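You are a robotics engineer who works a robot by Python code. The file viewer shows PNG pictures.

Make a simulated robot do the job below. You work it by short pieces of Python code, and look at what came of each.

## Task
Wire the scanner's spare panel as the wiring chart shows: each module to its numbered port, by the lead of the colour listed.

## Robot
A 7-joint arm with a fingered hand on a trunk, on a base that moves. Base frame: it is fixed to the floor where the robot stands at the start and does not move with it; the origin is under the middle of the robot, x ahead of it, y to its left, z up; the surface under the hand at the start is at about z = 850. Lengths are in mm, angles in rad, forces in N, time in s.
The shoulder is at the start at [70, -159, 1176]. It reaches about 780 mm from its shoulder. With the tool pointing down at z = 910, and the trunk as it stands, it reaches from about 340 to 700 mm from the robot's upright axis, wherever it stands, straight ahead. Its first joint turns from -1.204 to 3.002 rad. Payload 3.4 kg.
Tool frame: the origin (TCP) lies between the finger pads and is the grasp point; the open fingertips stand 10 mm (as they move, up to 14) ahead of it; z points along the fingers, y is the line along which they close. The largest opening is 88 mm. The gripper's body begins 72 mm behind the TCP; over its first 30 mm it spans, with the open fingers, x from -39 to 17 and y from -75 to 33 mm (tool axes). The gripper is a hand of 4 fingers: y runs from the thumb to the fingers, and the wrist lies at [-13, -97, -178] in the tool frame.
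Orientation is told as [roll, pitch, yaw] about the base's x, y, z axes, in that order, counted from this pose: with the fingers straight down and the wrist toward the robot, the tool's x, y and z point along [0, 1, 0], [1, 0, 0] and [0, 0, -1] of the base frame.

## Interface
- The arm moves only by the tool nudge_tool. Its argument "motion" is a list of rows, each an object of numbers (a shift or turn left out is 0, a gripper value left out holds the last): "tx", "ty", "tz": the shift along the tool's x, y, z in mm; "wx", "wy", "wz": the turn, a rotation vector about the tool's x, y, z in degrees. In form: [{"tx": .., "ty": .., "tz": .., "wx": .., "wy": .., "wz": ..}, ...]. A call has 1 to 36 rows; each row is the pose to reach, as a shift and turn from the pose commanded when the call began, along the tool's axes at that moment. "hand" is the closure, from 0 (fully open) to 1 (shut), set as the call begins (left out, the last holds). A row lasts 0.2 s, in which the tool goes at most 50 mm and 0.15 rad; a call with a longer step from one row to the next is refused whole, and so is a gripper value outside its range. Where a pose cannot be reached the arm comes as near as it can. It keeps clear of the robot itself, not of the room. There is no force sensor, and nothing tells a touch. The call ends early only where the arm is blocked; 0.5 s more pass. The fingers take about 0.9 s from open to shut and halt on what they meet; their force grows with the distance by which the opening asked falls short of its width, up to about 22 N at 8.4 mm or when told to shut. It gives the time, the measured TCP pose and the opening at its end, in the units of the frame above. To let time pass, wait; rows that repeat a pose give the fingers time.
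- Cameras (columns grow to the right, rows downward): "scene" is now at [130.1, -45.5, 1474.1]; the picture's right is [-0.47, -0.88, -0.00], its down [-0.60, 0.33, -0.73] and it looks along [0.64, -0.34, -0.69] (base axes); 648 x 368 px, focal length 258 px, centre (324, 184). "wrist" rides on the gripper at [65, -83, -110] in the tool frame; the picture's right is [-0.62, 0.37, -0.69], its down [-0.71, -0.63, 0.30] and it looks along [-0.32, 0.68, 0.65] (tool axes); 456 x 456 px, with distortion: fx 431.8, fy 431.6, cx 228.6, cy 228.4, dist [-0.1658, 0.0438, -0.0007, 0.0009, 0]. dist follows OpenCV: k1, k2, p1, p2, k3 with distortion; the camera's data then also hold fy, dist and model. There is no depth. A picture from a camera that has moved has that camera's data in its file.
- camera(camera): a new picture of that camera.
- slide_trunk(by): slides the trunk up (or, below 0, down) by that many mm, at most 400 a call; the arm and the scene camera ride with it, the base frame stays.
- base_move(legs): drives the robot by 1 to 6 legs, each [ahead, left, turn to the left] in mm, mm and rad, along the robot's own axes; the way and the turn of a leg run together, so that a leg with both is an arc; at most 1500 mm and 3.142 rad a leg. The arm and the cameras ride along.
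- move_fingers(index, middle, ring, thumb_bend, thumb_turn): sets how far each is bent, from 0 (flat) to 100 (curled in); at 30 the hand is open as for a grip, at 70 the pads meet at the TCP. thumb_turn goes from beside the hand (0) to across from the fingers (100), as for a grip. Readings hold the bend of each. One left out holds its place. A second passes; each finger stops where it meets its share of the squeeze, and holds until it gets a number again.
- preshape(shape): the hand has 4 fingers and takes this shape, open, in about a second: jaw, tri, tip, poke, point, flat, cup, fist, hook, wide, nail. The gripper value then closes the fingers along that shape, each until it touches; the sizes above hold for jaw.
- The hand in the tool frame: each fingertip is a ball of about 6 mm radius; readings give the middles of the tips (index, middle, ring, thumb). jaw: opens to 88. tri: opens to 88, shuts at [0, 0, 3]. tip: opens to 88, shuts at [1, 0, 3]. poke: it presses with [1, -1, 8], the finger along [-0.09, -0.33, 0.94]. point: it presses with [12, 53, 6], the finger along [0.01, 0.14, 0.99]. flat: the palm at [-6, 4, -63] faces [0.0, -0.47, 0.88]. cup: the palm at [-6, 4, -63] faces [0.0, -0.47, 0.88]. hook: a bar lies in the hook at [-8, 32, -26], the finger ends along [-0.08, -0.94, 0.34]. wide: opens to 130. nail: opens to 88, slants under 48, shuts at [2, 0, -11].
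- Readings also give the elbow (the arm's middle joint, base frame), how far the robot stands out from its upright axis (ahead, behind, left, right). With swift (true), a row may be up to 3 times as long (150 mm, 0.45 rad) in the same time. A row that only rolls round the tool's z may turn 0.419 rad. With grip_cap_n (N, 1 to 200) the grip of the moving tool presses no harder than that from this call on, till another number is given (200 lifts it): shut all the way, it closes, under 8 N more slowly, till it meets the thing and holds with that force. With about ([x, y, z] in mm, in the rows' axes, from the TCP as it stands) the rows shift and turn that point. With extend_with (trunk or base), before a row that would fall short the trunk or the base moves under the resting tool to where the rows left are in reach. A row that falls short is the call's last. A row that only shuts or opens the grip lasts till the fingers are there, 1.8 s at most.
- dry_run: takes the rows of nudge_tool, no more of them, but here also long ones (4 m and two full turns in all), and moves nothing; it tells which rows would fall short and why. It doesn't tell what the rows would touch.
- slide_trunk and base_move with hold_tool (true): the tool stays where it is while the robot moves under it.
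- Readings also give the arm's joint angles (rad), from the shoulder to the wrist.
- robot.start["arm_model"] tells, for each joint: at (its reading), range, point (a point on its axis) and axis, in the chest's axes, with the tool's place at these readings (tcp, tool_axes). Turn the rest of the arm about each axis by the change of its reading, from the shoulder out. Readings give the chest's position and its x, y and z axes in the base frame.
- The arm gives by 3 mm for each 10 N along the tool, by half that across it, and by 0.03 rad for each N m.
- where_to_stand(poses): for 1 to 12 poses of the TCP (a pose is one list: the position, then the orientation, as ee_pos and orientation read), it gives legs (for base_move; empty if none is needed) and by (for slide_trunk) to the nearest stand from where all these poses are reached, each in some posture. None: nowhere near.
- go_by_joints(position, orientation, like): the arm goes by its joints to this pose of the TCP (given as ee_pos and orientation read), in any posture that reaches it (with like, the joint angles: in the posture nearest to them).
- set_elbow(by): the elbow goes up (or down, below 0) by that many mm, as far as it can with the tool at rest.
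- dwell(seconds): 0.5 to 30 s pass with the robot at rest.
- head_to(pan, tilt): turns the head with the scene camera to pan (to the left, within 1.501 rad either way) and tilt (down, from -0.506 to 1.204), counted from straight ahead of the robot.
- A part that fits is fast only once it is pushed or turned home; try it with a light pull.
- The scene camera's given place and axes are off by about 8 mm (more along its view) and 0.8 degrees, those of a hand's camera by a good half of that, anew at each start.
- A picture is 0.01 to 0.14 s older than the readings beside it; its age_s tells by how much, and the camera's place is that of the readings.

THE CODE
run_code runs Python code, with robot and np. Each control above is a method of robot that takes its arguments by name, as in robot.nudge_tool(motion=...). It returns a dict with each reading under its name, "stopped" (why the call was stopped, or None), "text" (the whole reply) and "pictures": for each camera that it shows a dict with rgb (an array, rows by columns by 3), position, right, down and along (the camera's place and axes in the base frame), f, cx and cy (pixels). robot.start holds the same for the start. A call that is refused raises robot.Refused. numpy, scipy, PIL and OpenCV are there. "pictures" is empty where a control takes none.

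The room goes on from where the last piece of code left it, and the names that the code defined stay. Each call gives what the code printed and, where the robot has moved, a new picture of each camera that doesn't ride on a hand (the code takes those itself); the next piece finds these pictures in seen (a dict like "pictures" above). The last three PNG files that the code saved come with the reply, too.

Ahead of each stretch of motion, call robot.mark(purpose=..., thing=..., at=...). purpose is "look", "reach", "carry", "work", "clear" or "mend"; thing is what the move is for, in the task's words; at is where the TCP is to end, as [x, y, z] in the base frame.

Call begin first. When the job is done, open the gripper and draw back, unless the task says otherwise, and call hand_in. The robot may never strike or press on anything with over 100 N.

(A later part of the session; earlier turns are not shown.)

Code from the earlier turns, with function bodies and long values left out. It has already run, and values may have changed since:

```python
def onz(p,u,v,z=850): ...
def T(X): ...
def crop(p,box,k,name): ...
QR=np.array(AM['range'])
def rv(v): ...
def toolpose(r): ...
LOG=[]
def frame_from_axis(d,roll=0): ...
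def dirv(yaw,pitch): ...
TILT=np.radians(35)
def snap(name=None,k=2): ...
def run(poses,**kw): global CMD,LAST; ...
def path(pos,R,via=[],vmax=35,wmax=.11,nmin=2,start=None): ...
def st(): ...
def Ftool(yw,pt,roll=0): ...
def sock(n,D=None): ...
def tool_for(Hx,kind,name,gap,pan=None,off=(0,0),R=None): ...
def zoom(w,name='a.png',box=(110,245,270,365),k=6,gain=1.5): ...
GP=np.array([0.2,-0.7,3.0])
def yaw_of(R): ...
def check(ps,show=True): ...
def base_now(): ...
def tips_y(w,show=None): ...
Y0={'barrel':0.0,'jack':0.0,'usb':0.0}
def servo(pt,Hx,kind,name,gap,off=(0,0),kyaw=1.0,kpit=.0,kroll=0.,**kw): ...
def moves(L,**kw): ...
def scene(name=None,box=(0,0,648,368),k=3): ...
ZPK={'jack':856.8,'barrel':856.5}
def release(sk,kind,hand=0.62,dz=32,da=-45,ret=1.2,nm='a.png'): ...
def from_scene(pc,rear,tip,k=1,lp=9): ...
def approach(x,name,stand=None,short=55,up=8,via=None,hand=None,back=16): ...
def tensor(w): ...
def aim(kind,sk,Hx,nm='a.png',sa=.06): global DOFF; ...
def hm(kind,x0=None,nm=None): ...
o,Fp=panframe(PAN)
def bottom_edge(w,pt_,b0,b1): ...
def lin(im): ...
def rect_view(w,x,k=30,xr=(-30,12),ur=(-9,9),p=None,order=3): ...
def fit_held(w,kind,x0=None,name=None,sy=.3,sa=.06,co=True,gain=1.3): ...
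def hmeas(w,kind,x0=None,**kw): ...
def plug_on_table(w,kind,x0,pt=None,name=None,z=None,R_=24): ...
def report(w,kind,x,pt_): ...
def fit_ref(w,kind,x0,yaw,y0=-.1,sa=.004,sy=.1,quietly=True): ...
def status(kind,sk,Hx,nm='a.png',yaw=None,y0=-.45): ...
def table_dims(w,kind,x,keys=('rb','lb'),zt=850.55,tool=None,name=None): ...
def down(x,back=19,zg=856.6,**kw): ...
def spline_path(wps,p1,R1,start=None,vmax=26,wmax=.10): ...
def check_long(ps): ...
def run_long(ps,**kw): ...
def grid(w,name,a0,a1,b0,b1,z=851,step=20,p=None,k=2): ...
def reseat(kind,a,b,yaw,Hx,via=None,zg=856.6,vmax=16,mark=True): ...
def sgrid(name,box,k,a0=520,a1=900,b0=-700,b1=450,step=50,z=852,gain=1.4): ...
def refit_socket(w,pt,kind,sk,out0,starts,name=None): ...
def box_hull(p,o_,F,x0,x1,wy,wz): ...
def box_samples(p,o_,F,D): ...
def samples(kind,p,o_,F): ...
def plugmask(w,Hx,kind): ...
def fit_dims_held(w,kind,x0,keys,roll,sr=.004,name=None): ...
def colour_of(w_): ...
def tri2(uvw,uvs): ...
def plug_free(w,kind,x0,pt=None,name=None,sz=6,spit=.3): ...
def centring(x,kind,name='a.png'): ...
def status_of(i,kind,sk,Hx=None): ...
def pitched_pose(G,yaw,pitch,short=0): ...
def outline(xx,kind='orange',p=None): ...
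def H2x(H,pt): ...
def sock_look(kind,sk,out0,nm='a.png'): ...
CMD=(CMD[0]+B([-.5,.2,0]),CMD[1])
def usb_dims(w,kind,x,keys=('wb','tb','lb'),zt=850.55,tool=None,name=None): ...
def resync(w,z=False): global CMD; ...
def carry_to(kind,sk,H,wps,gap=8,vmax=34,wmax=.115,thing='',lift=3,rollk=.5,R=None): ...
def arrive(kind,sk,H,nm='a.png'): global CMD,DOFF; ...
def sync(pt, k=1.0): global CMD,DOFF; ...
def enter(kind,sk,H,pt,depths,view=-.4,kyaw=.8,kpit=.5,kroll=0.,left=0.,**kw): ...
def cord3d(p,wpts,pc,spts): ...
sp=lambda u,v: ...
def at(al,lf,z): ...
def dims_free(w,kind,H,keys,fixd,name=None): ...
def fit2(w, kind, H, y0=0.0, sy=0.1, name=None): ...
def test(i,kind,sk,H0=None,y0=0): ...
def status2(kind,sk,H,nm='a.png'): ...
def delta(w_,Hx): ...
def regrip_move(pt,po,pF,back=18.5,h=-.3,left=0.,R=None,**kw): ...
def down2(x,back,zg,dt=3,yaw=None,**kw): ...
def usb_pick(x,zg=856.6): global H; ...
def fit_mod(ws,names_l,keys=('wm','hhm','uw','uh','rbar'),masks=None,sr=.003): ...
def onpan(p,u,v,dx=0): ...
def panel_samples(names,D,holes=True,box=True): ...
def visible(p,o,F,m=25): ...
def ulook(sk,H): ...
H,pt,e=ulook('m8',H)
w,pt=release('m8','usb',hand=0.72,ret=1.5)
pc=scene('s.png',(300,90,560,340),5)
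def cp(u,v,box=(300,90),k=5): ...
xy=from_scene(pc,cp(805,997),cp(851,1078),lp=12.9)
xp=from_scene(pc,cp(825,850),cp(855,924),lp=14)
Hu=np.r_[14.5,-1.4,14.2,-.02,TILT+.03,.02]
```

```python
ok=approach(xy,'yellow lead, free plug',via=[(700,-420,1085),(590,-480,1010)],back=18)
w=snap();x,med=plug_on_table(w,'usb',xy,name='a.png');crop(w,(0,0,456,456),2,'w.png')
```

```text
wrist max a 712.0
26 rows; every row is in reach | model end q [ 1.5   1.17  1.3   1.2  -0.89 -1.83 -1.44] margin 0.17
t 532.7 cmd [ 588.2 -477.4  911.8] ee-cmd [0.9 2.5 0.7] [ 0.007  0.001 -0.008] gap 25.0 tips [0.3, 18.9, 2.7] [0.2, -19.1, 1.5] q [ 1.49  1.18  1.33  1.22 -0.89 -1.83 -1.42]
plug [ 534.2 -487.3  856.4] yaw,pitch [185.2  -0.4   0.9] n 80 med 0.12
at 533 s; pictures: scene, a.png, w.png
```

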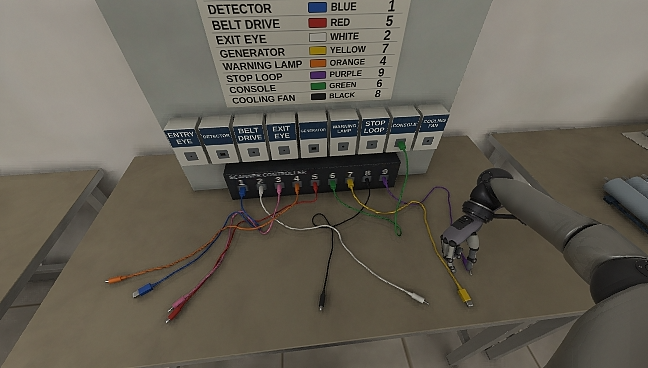

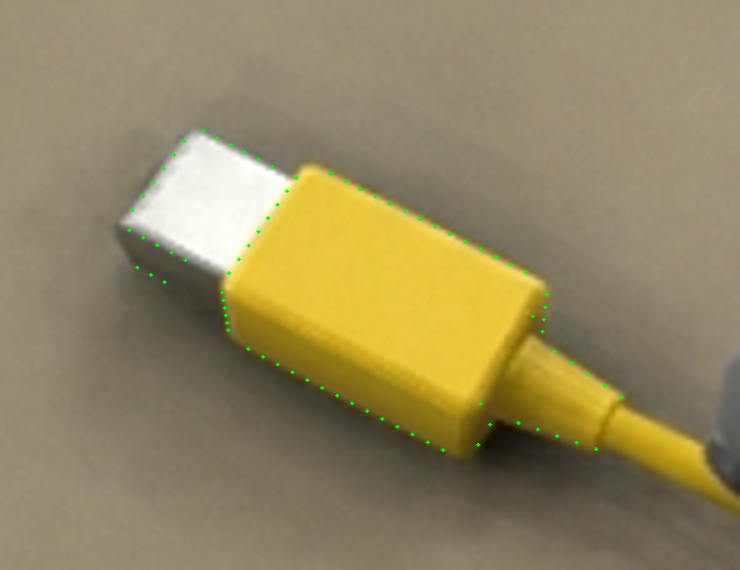

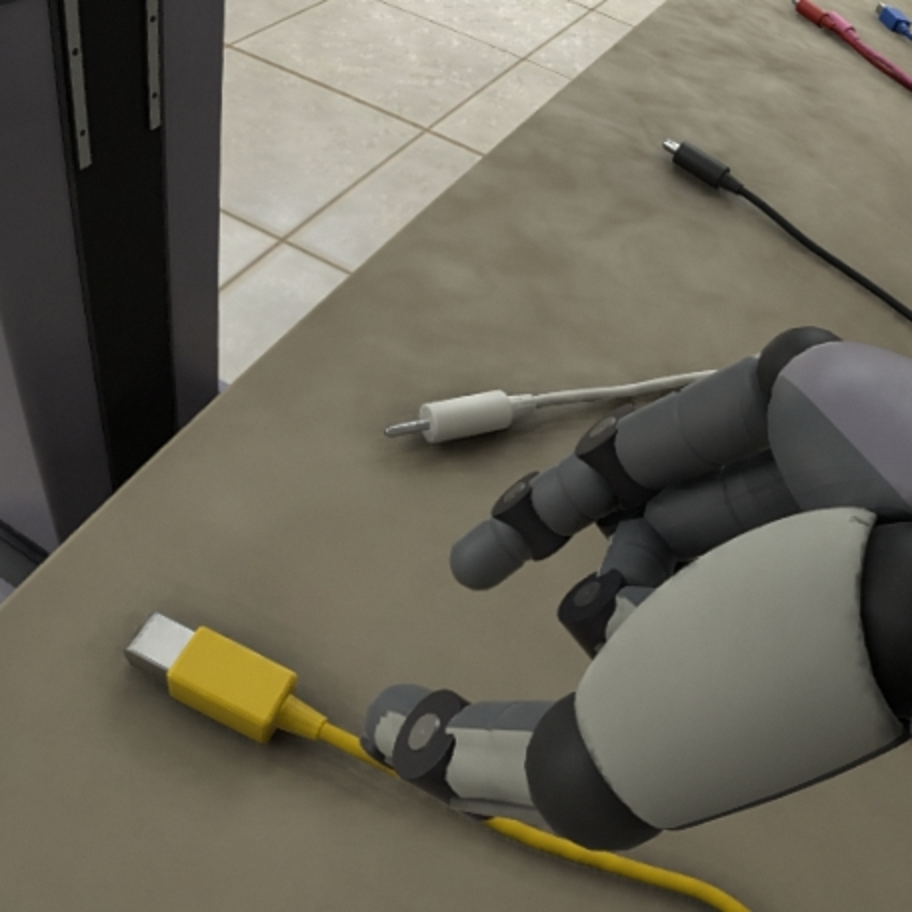

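```python
resync(w)
def usb_pick(x,zg=856.6):
    global H
    if not down2(x,18,zg):return
    w=snap();x2,med=plug_on_table(w,'usb',x,R_=10);a,b=tips_y(w)
    m_=T(w['tool'][0]+w['tool'][1]@(a+b)/2);e=frame_from_axis(dirv(x2[3],0)).T@(m_-x2[:3]);print('mid in plug',e.round(1))
    if abs(e[1])<3.5 and med<.4:
        run([CMD]*3,hand=1.0);st();H=hm('usb',np.r_[GP+Ftool(0,TILT+.05)[:,0]*18,0,TILT+.05,0]);H=fit_held(LOG[-1],'usb',H,name='a.png')
    else:zoom(w,'a.png',k=5)
usb_pick(x)
```

```text
t 534.6 cmd [ 554.  -484.7  858.8] ee-cmd [-1.2  4.2  1.6] [ 0.003  0.003 -0.01 ] gap 25.7 tips [0.6, 18.1, 3.7] [0.2, -19.1, 1.5] q [ 1.39  1.21  1.25  1.24 -0.89 -1.74 -1.48]
plug [ 535.1 -487.1  856.4] yaw,pitch [185.2  -0.5   0.9] n 69 med 0.12
mid in plug [-17.   -1.    1.2]
t 536.4 cmd [ 554.  -484.7  858.8] ee-cmd [-1.4  3.9  1.1] [ 0.001  0.003 -0.01 ] gap 11.7 tips [0.6, 10.0, 3.2] [0.3, -11.4, 2.4] q [ 1.39  1.21  1.25  1.24 -0.89 -1.74 -1.48]
uI 10.85 uT -9.21 SUM 1.64 diff 20.06 mid [-16.8  -0.5   0.7] ang [-3.1  4.8  4.3] I [ 0.9 11.2  3.8] T [ -0.2 -13.1   1.7]
held [12.78 -2.43 13.89] yaw,pitch(,roll) [-3.2  4.6  4.6] mid in plug [-16.8  -0.5   0.7] span 24.3 n 61 med 0.24
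at 536 s; pictures: scene, a.png
```

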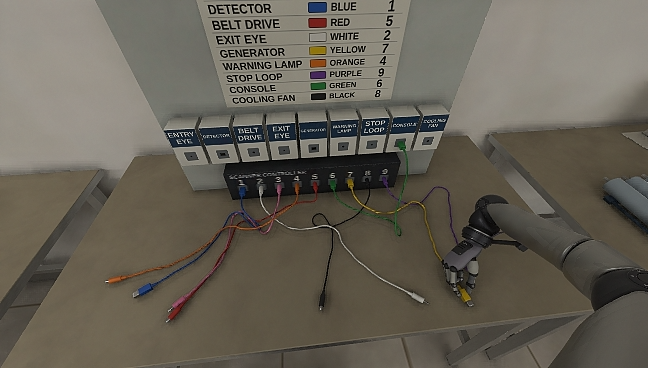

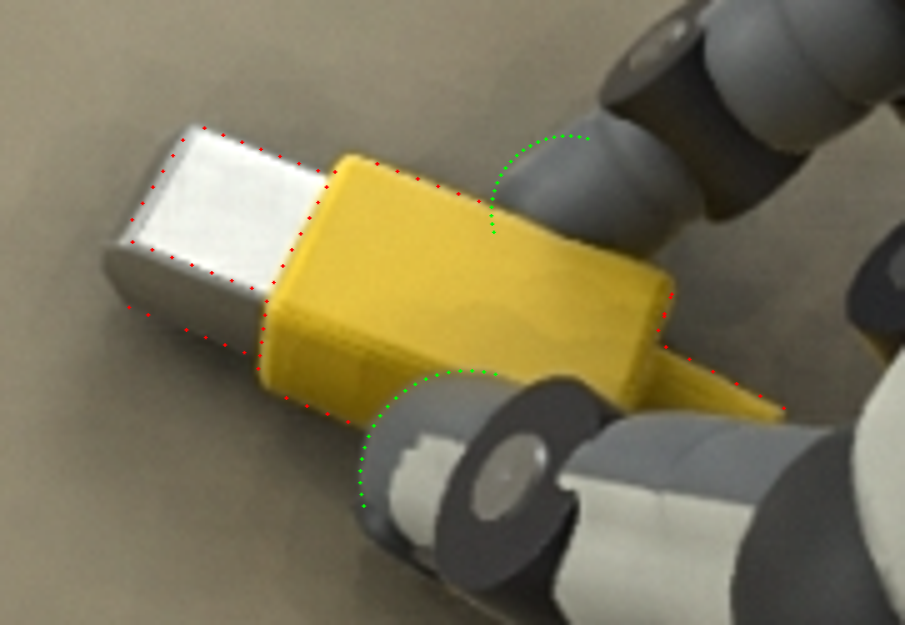

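```python
Hc=H.copy();Hc[1]+=.8;Hc[3]*=.5;Hc[4]=TILT+np.radians(2);Hc[5]=np.radians(2)
ps=carry_to('usb','m5',Hc,[(562,-478,888,176),(590,-420,928,138),(640,-320,978,92),(725,-218,1020,46),(815,-173,1036,12)],gap=13,vmax=36,wmax=.125)
ok=check_long(ps);check(ps[::2] if len(ps)>36 else ps)
if ok:
    robot.mark(purpose='carry',thing='yellow lead to GENERATOR module',at=tool_for(H,'usb','m5',-12.9)[0].tolist())
    run_long(ps);st();H,pt=arrive('usb','m5',Hc)
```

```text
30 rows; every row is in reach
30 rows; every row is in reach | model end q [ 1.57  0.18  1.6   1.24 -2.43 -1.91  2.71] margin 0.04
t 543.0 cmd [ 861.2 -168.8 1036.8] ee-cmd [ 0.9 -1.2  2.4] [ 0.005  0.008 -0.008] gap 10.1 tips [0.4, 10.5, 3.4] [0.3, -11.4, 2.4] q [ 1.66  0.17  1.48  1.23 -2.29 -1.86  2.75]
held [13.62 -2.46 13.41] yaw,pitch(,roll) [-4.4 -1.4  1.9] mid in plug [-17.1  -0.4   1.6] span 23.7 n 58 med 0.17
panel m5 m9 tool corr [ 1.26 -0.36  1.55] [ 0.004  0.002 -0.004] sd [0.09 0.15 0.23] n,med (278, 0.07)
tip rel socket (in,left,up) [-11.01   0.43   3.99] axis left,up deg [2.5 3.1] roll 1.0
DOFF [ 1.1 -0.1  1.1] lag [ 1.6 -0.8  2.5]
at 543 s; pictures: scene, a.png, b.png
```

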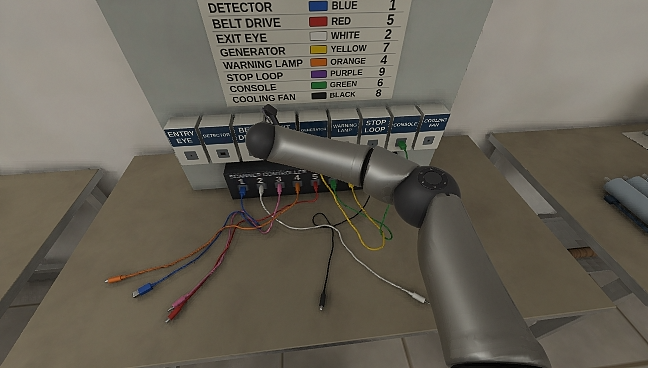

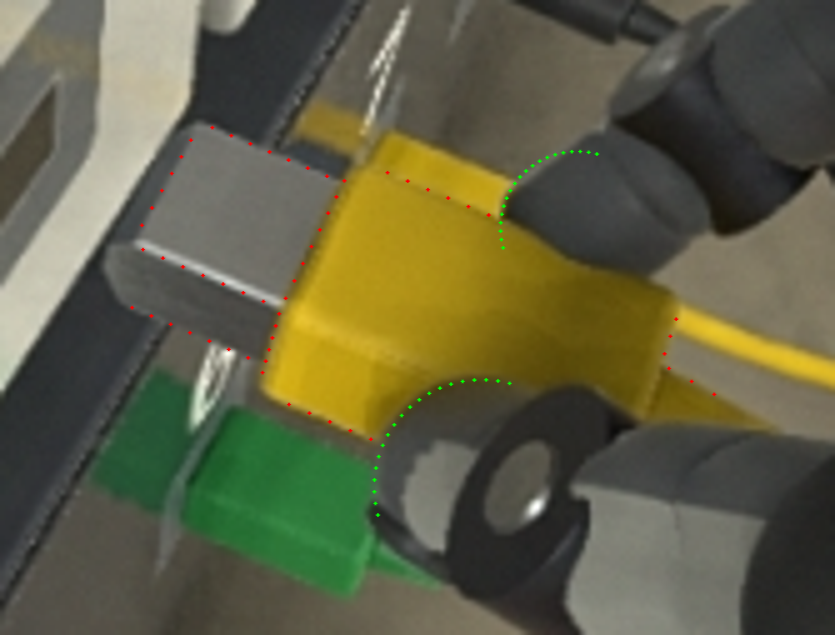

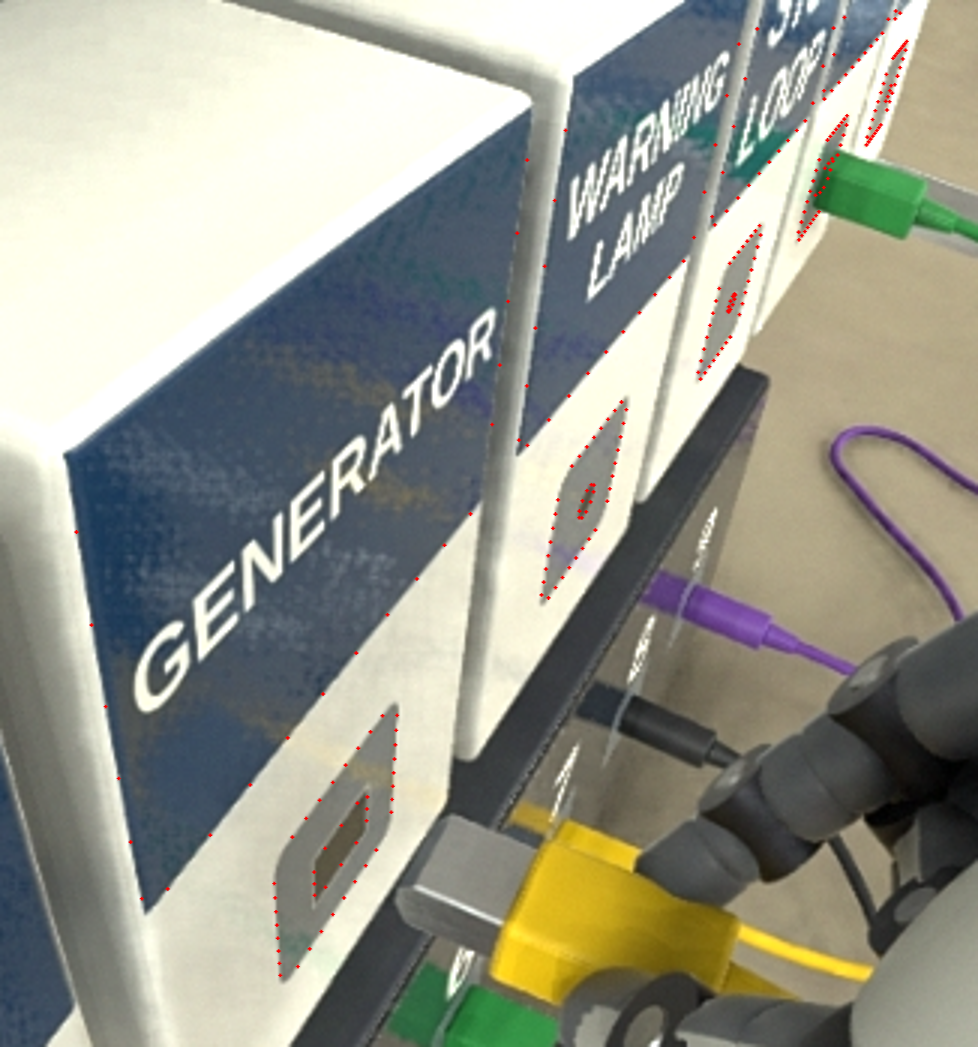

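```python
sync(pt)
servo(pt,H,'usb','m5',1.6,kyaw=.7,kpit=.5,kroll=.7,vmax=7);st()
H,pt,e=aim('usb','m5',H);zoom(LOG[-1],'b.png',k=5)
```

```text
t 544.9 cmd [ 872.2 -169.  1036.2] ee-cmd [ 0.3 -1.2 -1.1] [ 0.007  0.002 -0.004] gap 10.9 tips [1.2, 10.2, 2.8] [0.7, -12.4, 2.3] q [ 1.66  0.11  1.47  1.1  -2.28 -1.84  2.71]
held [14.23 -2.68 12.64] yaw,pitch(,roll) [-5.8 -5.1  2.6] mid in plug [-16.9  -0.2   1.7] span 23.6 n 58 med 0.13
panel m5 m9 tool corr [ 0.82 -0.63 -0.55] [ 0.004 -0.    -0.002] sd [0.08 0.22 0.29] n,med (267, 0.08)
tip rel socket (in,left,up) [-0.65 -0.4   0.97] axis left,up deg [2.4 5.4] roll 0.6
at 545 s; pictures: scene, a.png, b.png
```

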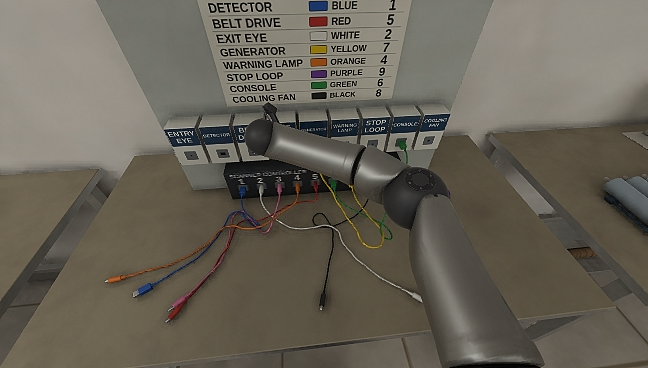

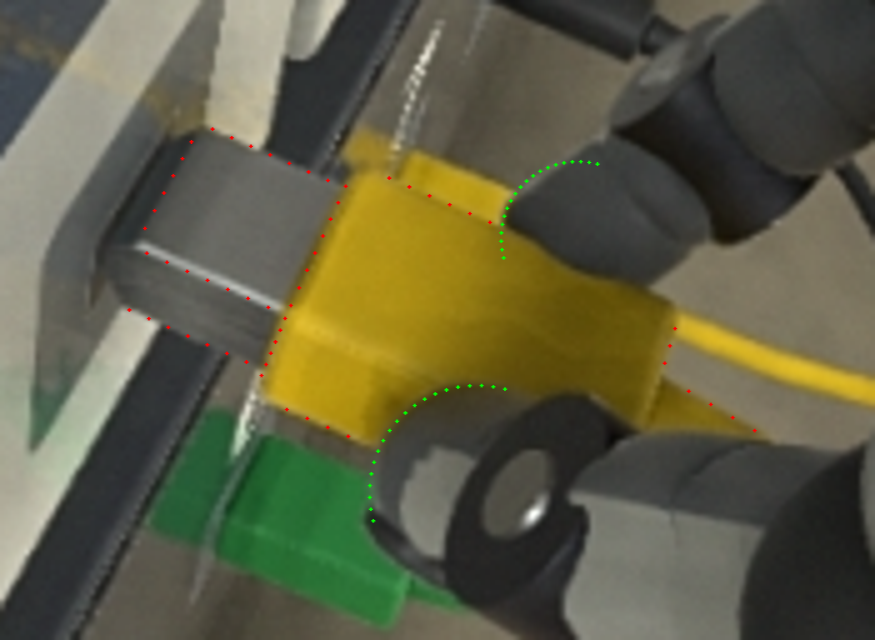

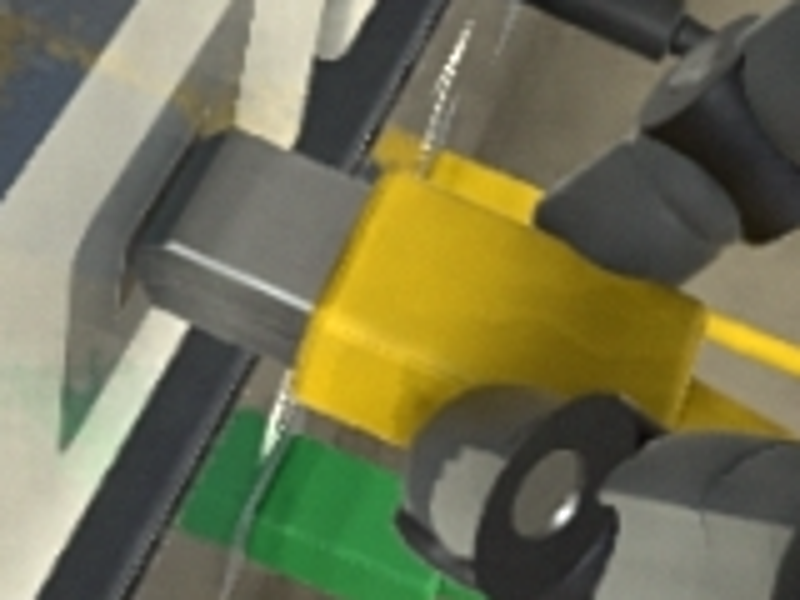

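```python
def camgap(pt,adv=0):return round(-(Fp.T@(pt[0]+pt[1]@[65,-83,-110]-o))[0]-adv,1)
print('cam gap at home',camgap(pt,15))
robot.mark(purpose='work',thing='yellow plug into GENERATOR socket',at=tool_for(H,'usb','m5',-12.9)[0].tolist())
enter('usb','m5',H,pt,[-.7,.5,2.4,5],view=0,kyaw=.4,kpit=.25,kroll=.5);st()
H,pt,e=ulook('m5',H);print(camgap(pt))
```

```text
cam gap at home 23.2
t 546.3 cmd [ 877.8 -168.1 1036. ] ee-cmd [-1.3 -1.8 -0.2] [ 0.003 -0.002 -0.005] gap 11.4 tips [1.2, 10.2, 2.8] [-0.1, -11.8, 1.8] q [ 1.66  0.07  1.46  1.02 -2.27 -1.84  2.68]
held [14.   -2.89 12.53] yaw,pitch(,roll) [-7.7 -4.   1.5] mid in plug [-16.4  -0.3   1.3] span 23.8 n 56 med 0.14
hand vs cmd [-0.5 -1.5 -0.3] n (262, 0.14)
tip rel socket (in,left,up) [3.3  0.22 0.43] axis left,up deg [3.2 3. ] roll -0.8
29.6
at 547 s; pictures: scene, b.png
```

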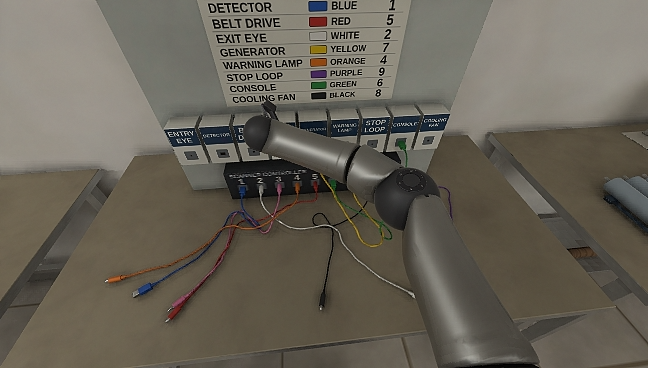

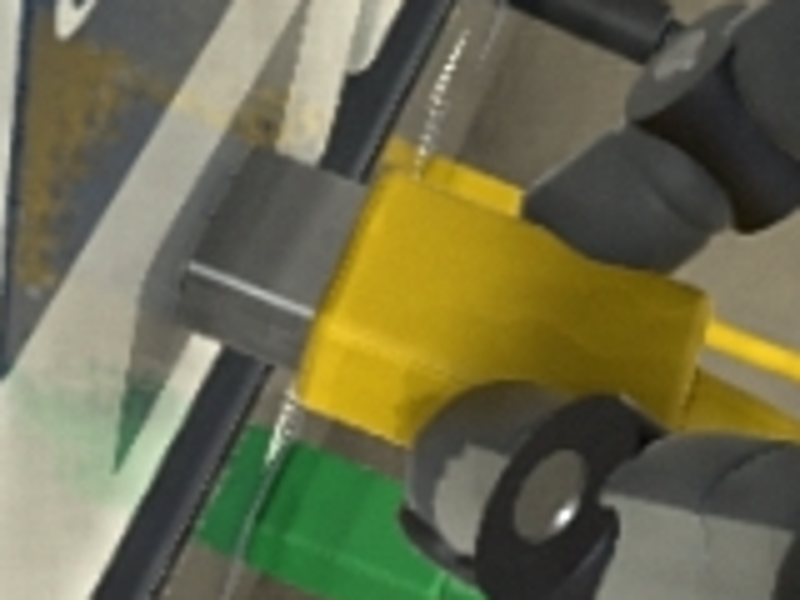

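```python
print('cam',(Fp.T@(pt[0]+pt[1]@[65,-83,-110]-o)-sock('m5')).round(1))
def pushr(L,dp=0.,dy=0.,**kw):
    # like moves, with the hand pitched up by dp degrees and turned left by dy degrees over the rows
    c0,R0=CMD;n=len(L)
    return run([(c0+Fp@np.array(v,float),Fp@rv(np.radians([0,-dp,dy])*(j+1)/n)@Fp.T@R0) for j,v in enumerate(L)],**kw)
pushr([(2,.8,0),(4.5,1.3,0),(7.3,1.6,0),(10,1.8,0)],dp=1.);st()
H,pt,e=ulook('m5',H);print(camgap(pt))
```

```text
cam [-29.6  85.7 127. ]
t 548.4 cmd [ 887.8 -166.3 1036. ] ee-cmd [-4.2 -0.4  1.1] [ 0.001  0.008 -0.009] gap 10.4 tips [-0.7, 11.3, 3.8] [-0.1, -10.5, 1.0] q [ 1.66  0.03  1.45  0.94 -2.28 -1.81  2.66]
held [11.76 -1.98 11.14] yaw,pitch(,roll) [-6.5 -4.5  3.3] mid in plug [-14.9  -0.3   1.5] span 22.3 n 36 med 0.17
hand vs cmd [-4.5  1.2  3.4] n (256, 0.44)
tip rel socket (in,left,up) [6.67 3.82 4.51] axis left,up deg [2.2 4.3] roll 0.4
25.3
at 548 s; pictures: scene, b.png
```

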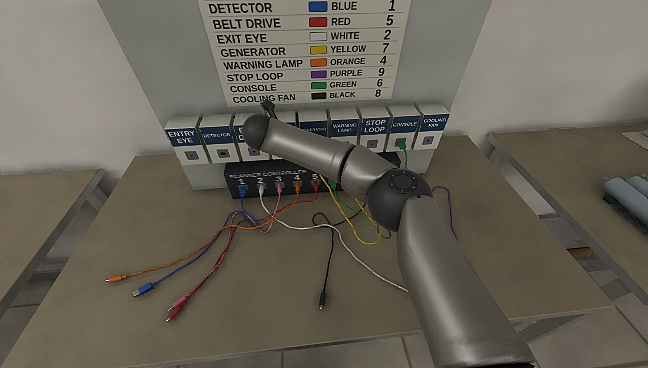

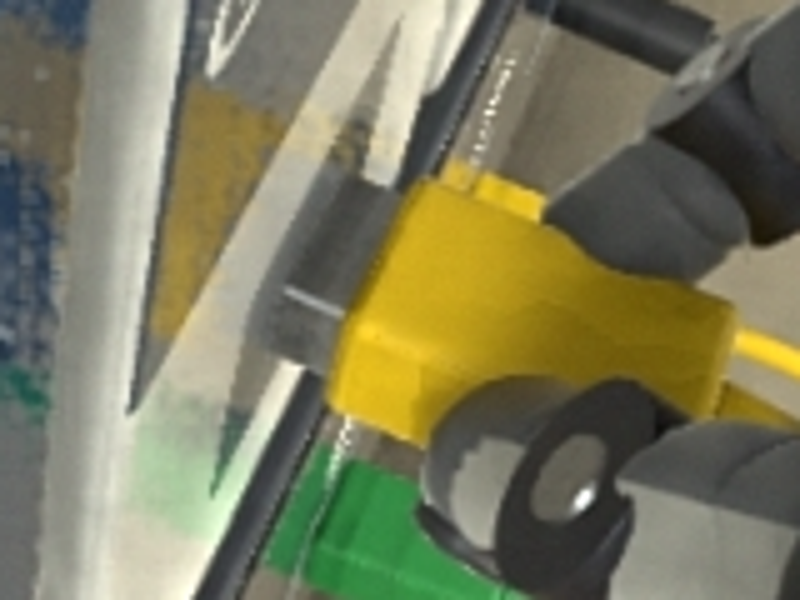

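```python
moves([(3,.3,-.2),(6.2,.5,-.4),(9.3,.6,-.5)]);st()
w=snap();crop(w,(130,250,260,360),8,'b.png');H=fit_held(w,'usb',H)
```

```text
t 549.4 cmd [ 897.1 -165.7 1035.5] ee-cmd [-6.5 -2.   1.5] [ 0.001  0.01  -0.01 ] gap 10.2 tips [-0.7, 11.3, 3.8] [-1.9, -10.0, 0.8] q [ 1.66 -0.    1.44  0.86 -2.28 -1.78  2.62]
held [11.06 -1.87 10.69] yaw,pitch(,roll) [-6.3 -7.7  4.6] mid in plug [-14.3  -0.3   2.3] span 22.6 n 24 med 0.27
at 549 s; pictures: scene, b.png
```

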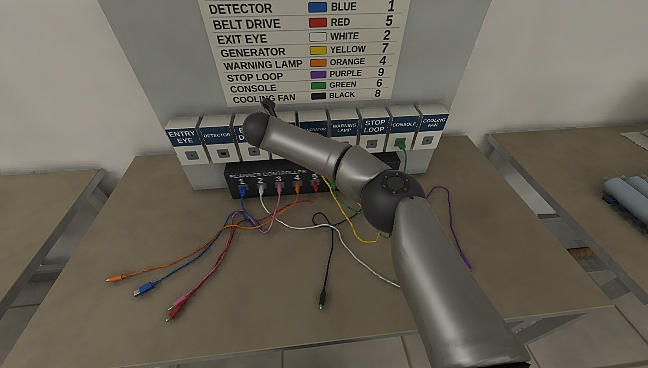

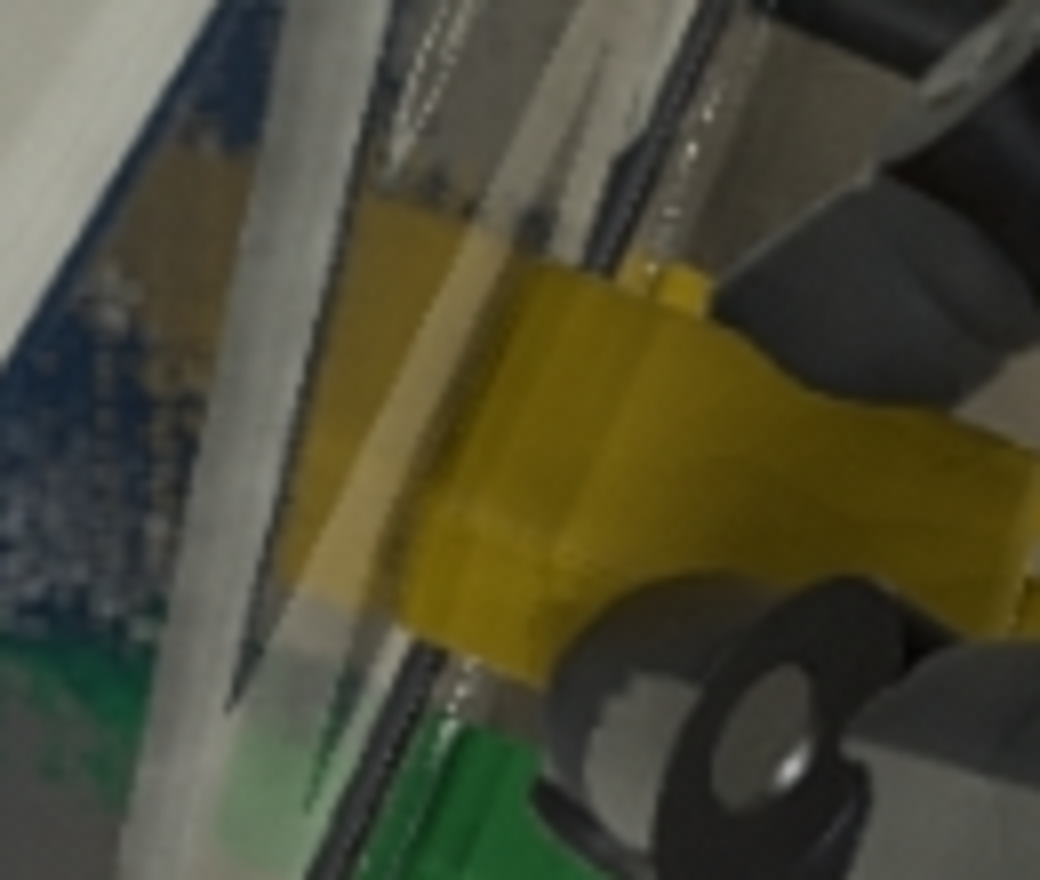

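```python
moves([(-4,-.6,.3),(-8,-1.4,.5),(-11.5,-2,.6)]);st()
w=snap();crop(w,(130,250,260,360),8,'b.png')
```

```text
t 550.4 cmd [ 885.6 -167.7 1036.1] ee-cmd [ 0.7 -0.3 -1.4] [ 0.     0.004 -0.004] gap 10.2 tips [1.0, 10.3, 2.0] [1.4, -11.1, 2.2] q [ 1.66  0.04  1.44  0.96 -2.27 -1.8   2.66]
at 550 s; pictures: scene, b.png
```

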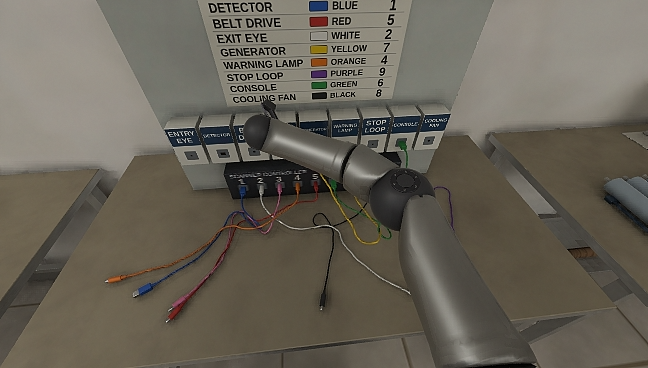

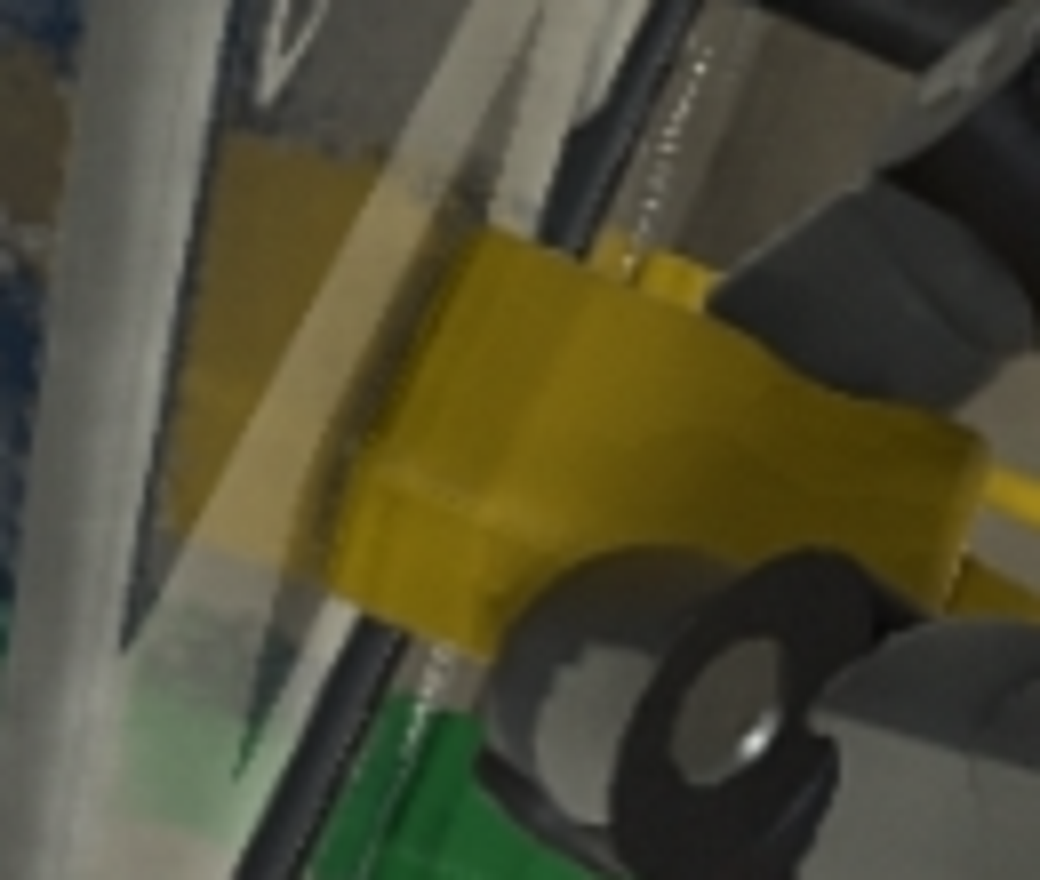

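```python
w,pt=release('m5','usb',hand=0.72,ret=1.0);crop(w,(0,0,456,456),2,'w.png')
pc=scene('s.png',(300,90,560,340),5)
```

```text
t 552.3 cmd [ 841.6 -167.7 1068.1] ee-cmd [ 0.5 -1.8 -1.5] [ 0.003  0.003 -0.007] gap 26.1 tips [0.0, 18.1, 2.9] [0.0, -19.1, 2.2] q [ 1.74  0.16  1.46  1.26 -2.19 -1.95  2.78]
panel m5 m9 tool corr [ 0.36 -0.17 -0.73] [ 0.002  0.001 -0.003] sd [0.11 0.14 0.27] n,med (287, 0.08)
socketed out 0.5 axis left,up [-1.1 -0.5] sd [0.6 1.1] off [ 0.17 -0.13  0.01] 57 0.13
at 552 s; pictures: scene, a.png, w.png, s.png
```

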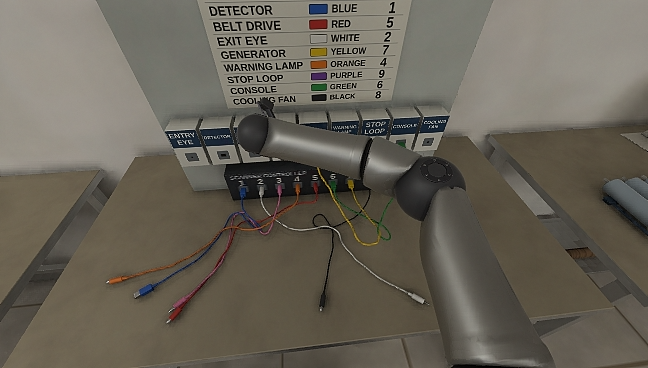

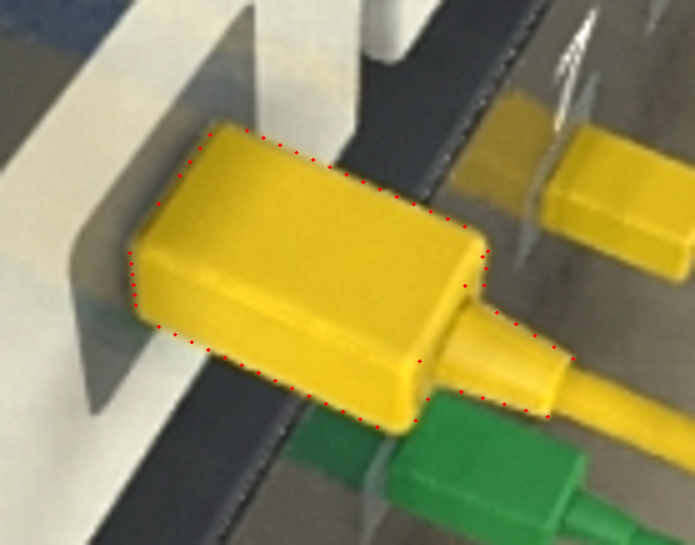

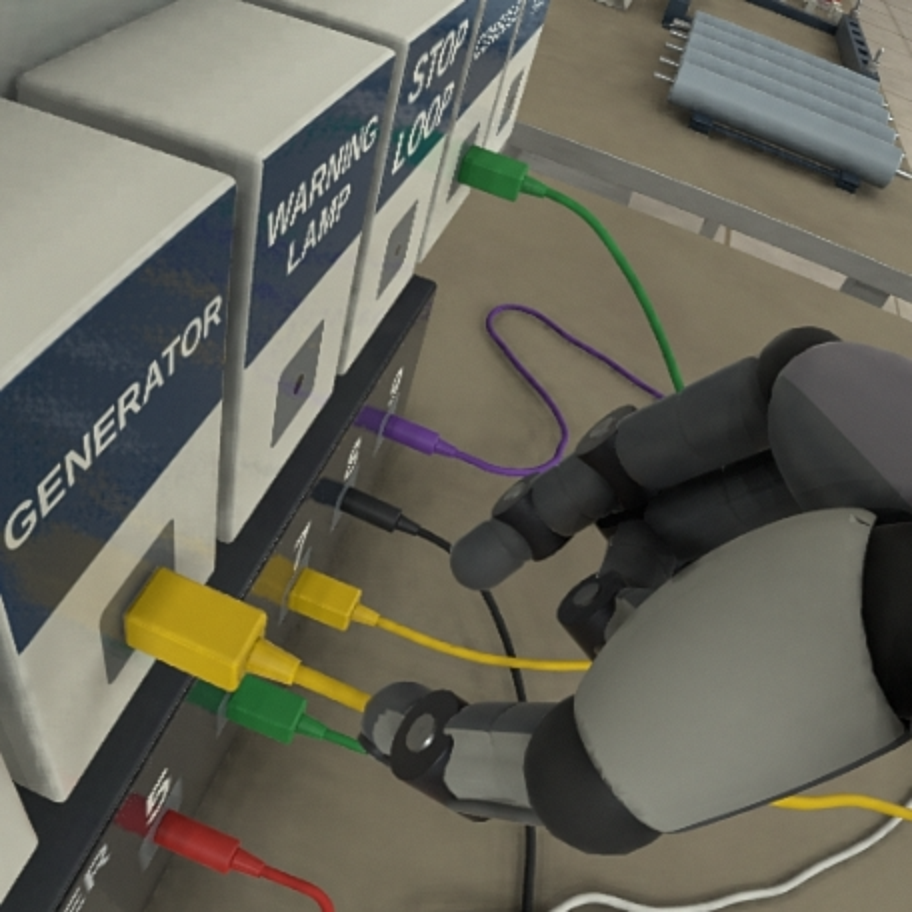

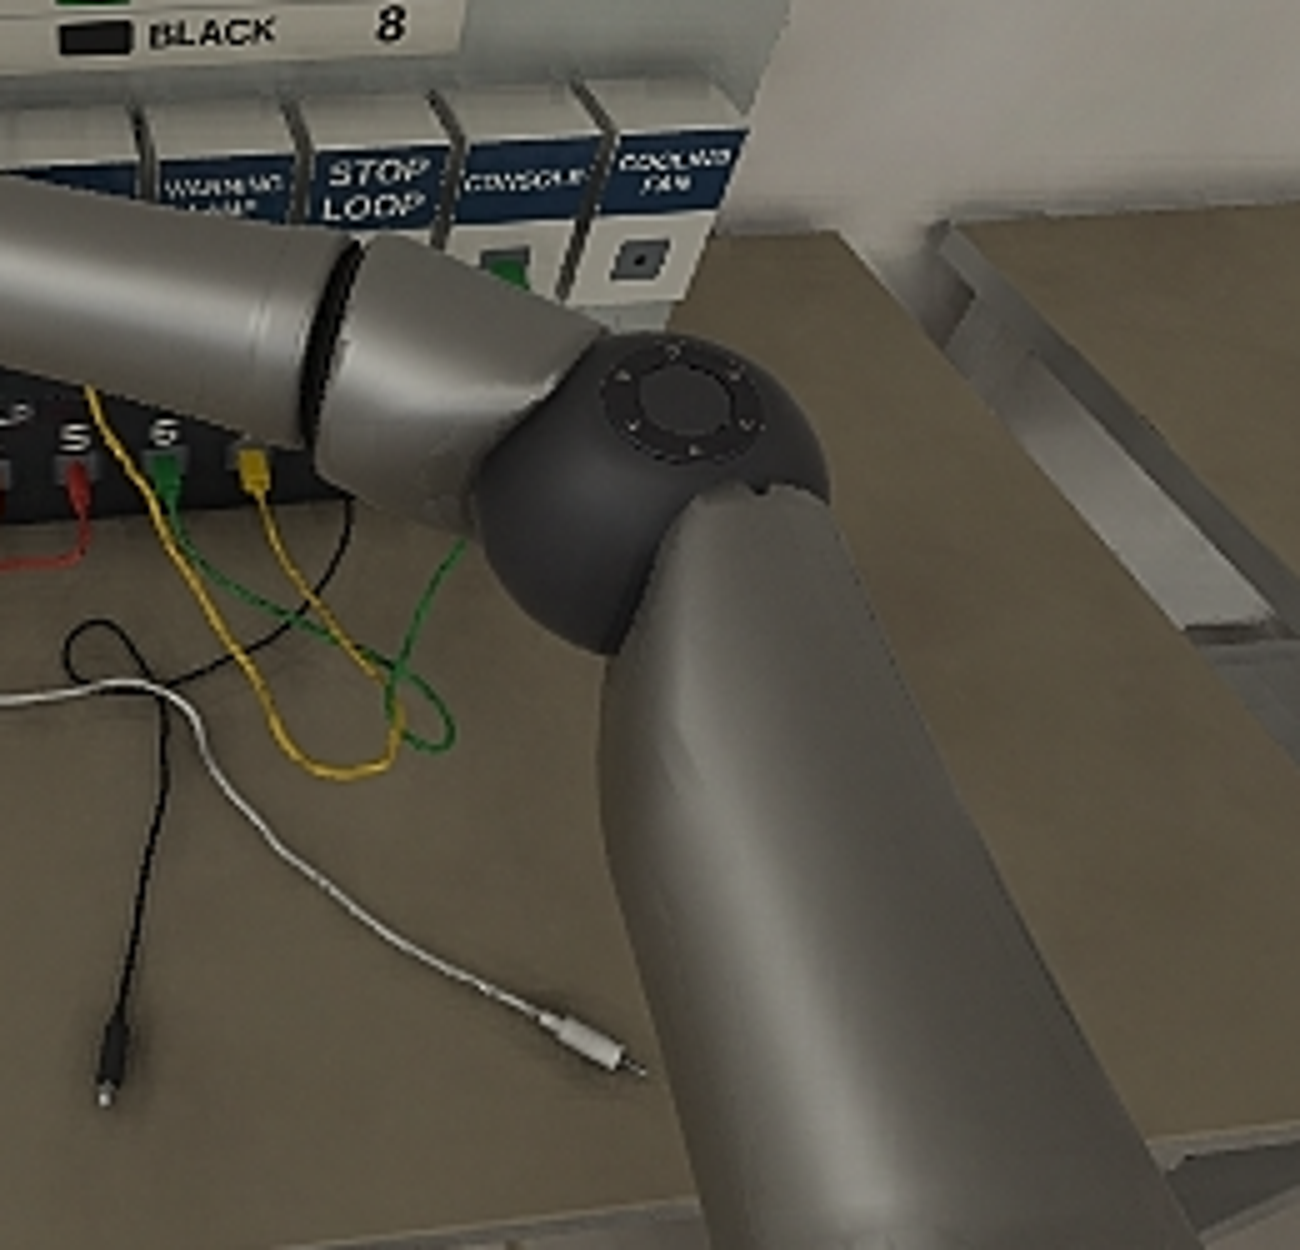

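```python
print(ZPK,Y0)
for j,w_ in list(enumerate(LOG))[-135:]:
    c=w_['cmd'];G=T(c[0]+c[1]@GP)
    if G[2]<875:
        ee=toolpose(w_['r']);tl=np.degrees(np.arcsin(c[1][2,0]))
        print(j,w_['r']['t'],G.round(1),'yaw %.0f tilt %.1f'%(np.degrees(yaw_of(c[1])),tl),'lagz %.1f'%(ee[0]-c[0])[2],'gap',w_['r']['finger_gap'])
```

```text
{'jack': 856.8, 'barrel': 856.5, 'red': 856.4, 'pink': 856.55, 'usb': 856.2, 'orange': 856.55, 'purple': 856.55} {'barrel': 0.0, 'jack': 0.0, 'usb': -0.3, 'red': 0, 'pink': 0, 'orange': 0, 'purple': 0}
151 288.7 [669.1 423.6 856.6] yaw 183 tilt 34.9 lagz 0.9 gap 22.6
152 290.8 [669.1 423.6 856.6] yaw 183 tilt 34.9 lagz 0.8 gap 6.4
158 305.0 [746.1  43.  855.6] yaw -24 tilt 34.9 lagz 2.9 gap 25.6
159 307.3 [746.1  43.  855.6] yaw -24 tilt 34.9 lagz 2.4 gap 3.9
168 327.3 [ 853.7 -102.   865.4] yaw 18 tilt 6.8 lagz 2.2 gap 23.4
169 330.4 [ 854.7 -102.   862.7] yaw 18 tilt 6.8 lagz 2.5 gap 2.5
170 330.4 [ 854.7 -102.   862.7] yaw 18 tilt 6.8 lagz 2.5 gap 2.5
171 331.8 [ 854.7 -102.   862.7] yaw 18 tilt 6.8 lagz 2.5 gap 9.5
172 333.4 [ 854.7 -102.   862.3] yaw 18 tilt 6.8 lagz 2.5 gap 6.3
173 335.1 [ 853.2 -103.   872.7] yaw 18 tilt 6.8 lagz 1.5 gap 7.3
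196 379.0 [ 555.3 -440.9  856.2] yaw 180 tilt 34.9 lagz 2.7 gap 26.7
197 380.8 [ 555.3 -440.9  856.2] yaw 180 tilt 34.9 lagz 2.1 gap 9.0
206 403.6 [ 628.9 -509.8  856.6] yaw 180 tilt 34.9 lagz 1.1 gap 19.7
207 405.4 [ 628.9 -509.8  856.6] yaw 180 tilt 34.9 lagz 0.2 gap 10.7
208 407.6 [ 628.9 -509.8  855.2] yaw 180 tilt 34.9 lagz 1.2 gap 9.3
209 409.3 [ 628.9 -509.8  858.7] yaw 180 tilt 34.9 lagz -0.3 gap 15.1
210 409.3 [ 628.9 -509.8  858.7] yaw 180 tilt 34.9 lagz -0.3 gap 15.1
211 412.5 [ 626.4 -509.1  856.3] yaw 189 tilt 34.9 lagz -0.4 gap 8.7
217 426.8 [ 810.9 -335.2  856.3] yaw 83 tilt 34.9 lagz 1.6 gap 19.6
218 426.8 [ 810.9 -335.2  856.3] yaw 83 tilt 34.9 lagz 1.6 gap 19.6
219 428.2 [ 809.6 -334.1  856.3] yaw 83 tilt 34.9 lagz 1.6 gap 6.5
220 432.2 [ 838.  -391.   858.7] yaw 8 tilt 34.9 lagz -0.4 gap 5.0
221 432.2 [ 838.  -391.   858.7] yaw 8 tilt 34.9 lagz -0.4 gap 5.0
222 436.9 [ 845.  -388.5  855.9] yaw -4 tilt 34.9 lagz 1.7 gap 6.7
228 447.0 [ 847.2 -336.2  856.6] yaw 70 tilt 34.9 lagz 1.5 gap 18.2
229 448.7 [ 847.2 -336.2  856.6] yaw 70 tilt 34.9 lagz 1.2 gap 8.5
230 452.5 [ 850.  -386.5  855.9] yaw -4 tilt 34.9 lagz 3.9 gap 6.5
246 482.7 [ 556.2 -533.7  856.6] yaw 179 tilt 37.9 lagz 0.3 gap 23.1
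247 484.0 [ 556.2 -533.7  856.6] yaw 179 tilt 37.9 lagz -0.1 gap 9.9
256 508.2 [ 558.1 -574.9  856.8] yaw 197 tilt 37.9 lagz 1.6 gap 25.1
257 508.2 [ 558.1 -574.9  856.8] yaw 197 tilt 37.9 lagz 1.6 gap 25.1
258 510.0 [ 558.1 -574.9  856.8] yaw 197 tilt 37.9 lagz 1.3 gap 10.3
268 534.6 [ 552.1 -485.7  856.6] yaw 185 tilt 37.9 lagz 1.6 gap 25.7
269 536.4 [ 552.1 -485.7  856.6] yaw 185 tilt 37.9 lagz 1.1 gap 11.7
at 552 s; pictures: none, as the robot has not moved
```

```python
ok=approach(xp,'purple lead, free plug',via=[(680,-190,1090),(640,-480,1040)],back=17.5,hand=0.76)
w=snap();x,med=plug_on_table(w,'purple',xp,name='a.png');crop(w,(0,0,456,456),2,'w.png');pc=scene('s.png',(300,90,560,340),5)
```

```text
wrist max a 760.0
25 rows; would fall short: row 24, 25 (row 24: joint 6 at its end (1 is at the shoulder); short by 9.0 mm and 0.07 rad; no clear posture reaches the last pose from here; it does with the base 100.0 mm ahead and 0.0 to the left; it does with the tool turned by [-0.262, -0.454, 0.017] rad about the base axes; with extend_with the robot looks for a place from which the rows are in reach) | model end q [ 1.54  0.75  0.59  0.39 -0.24 -1.91 -1.77] margin 0.03
plug [ 614.7 -513.2  856.5] yaw,pitch [202.3  -0.1] n 38 med 0.27
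at 552 s; pictures: scene, a.png, w.png, s.png
```

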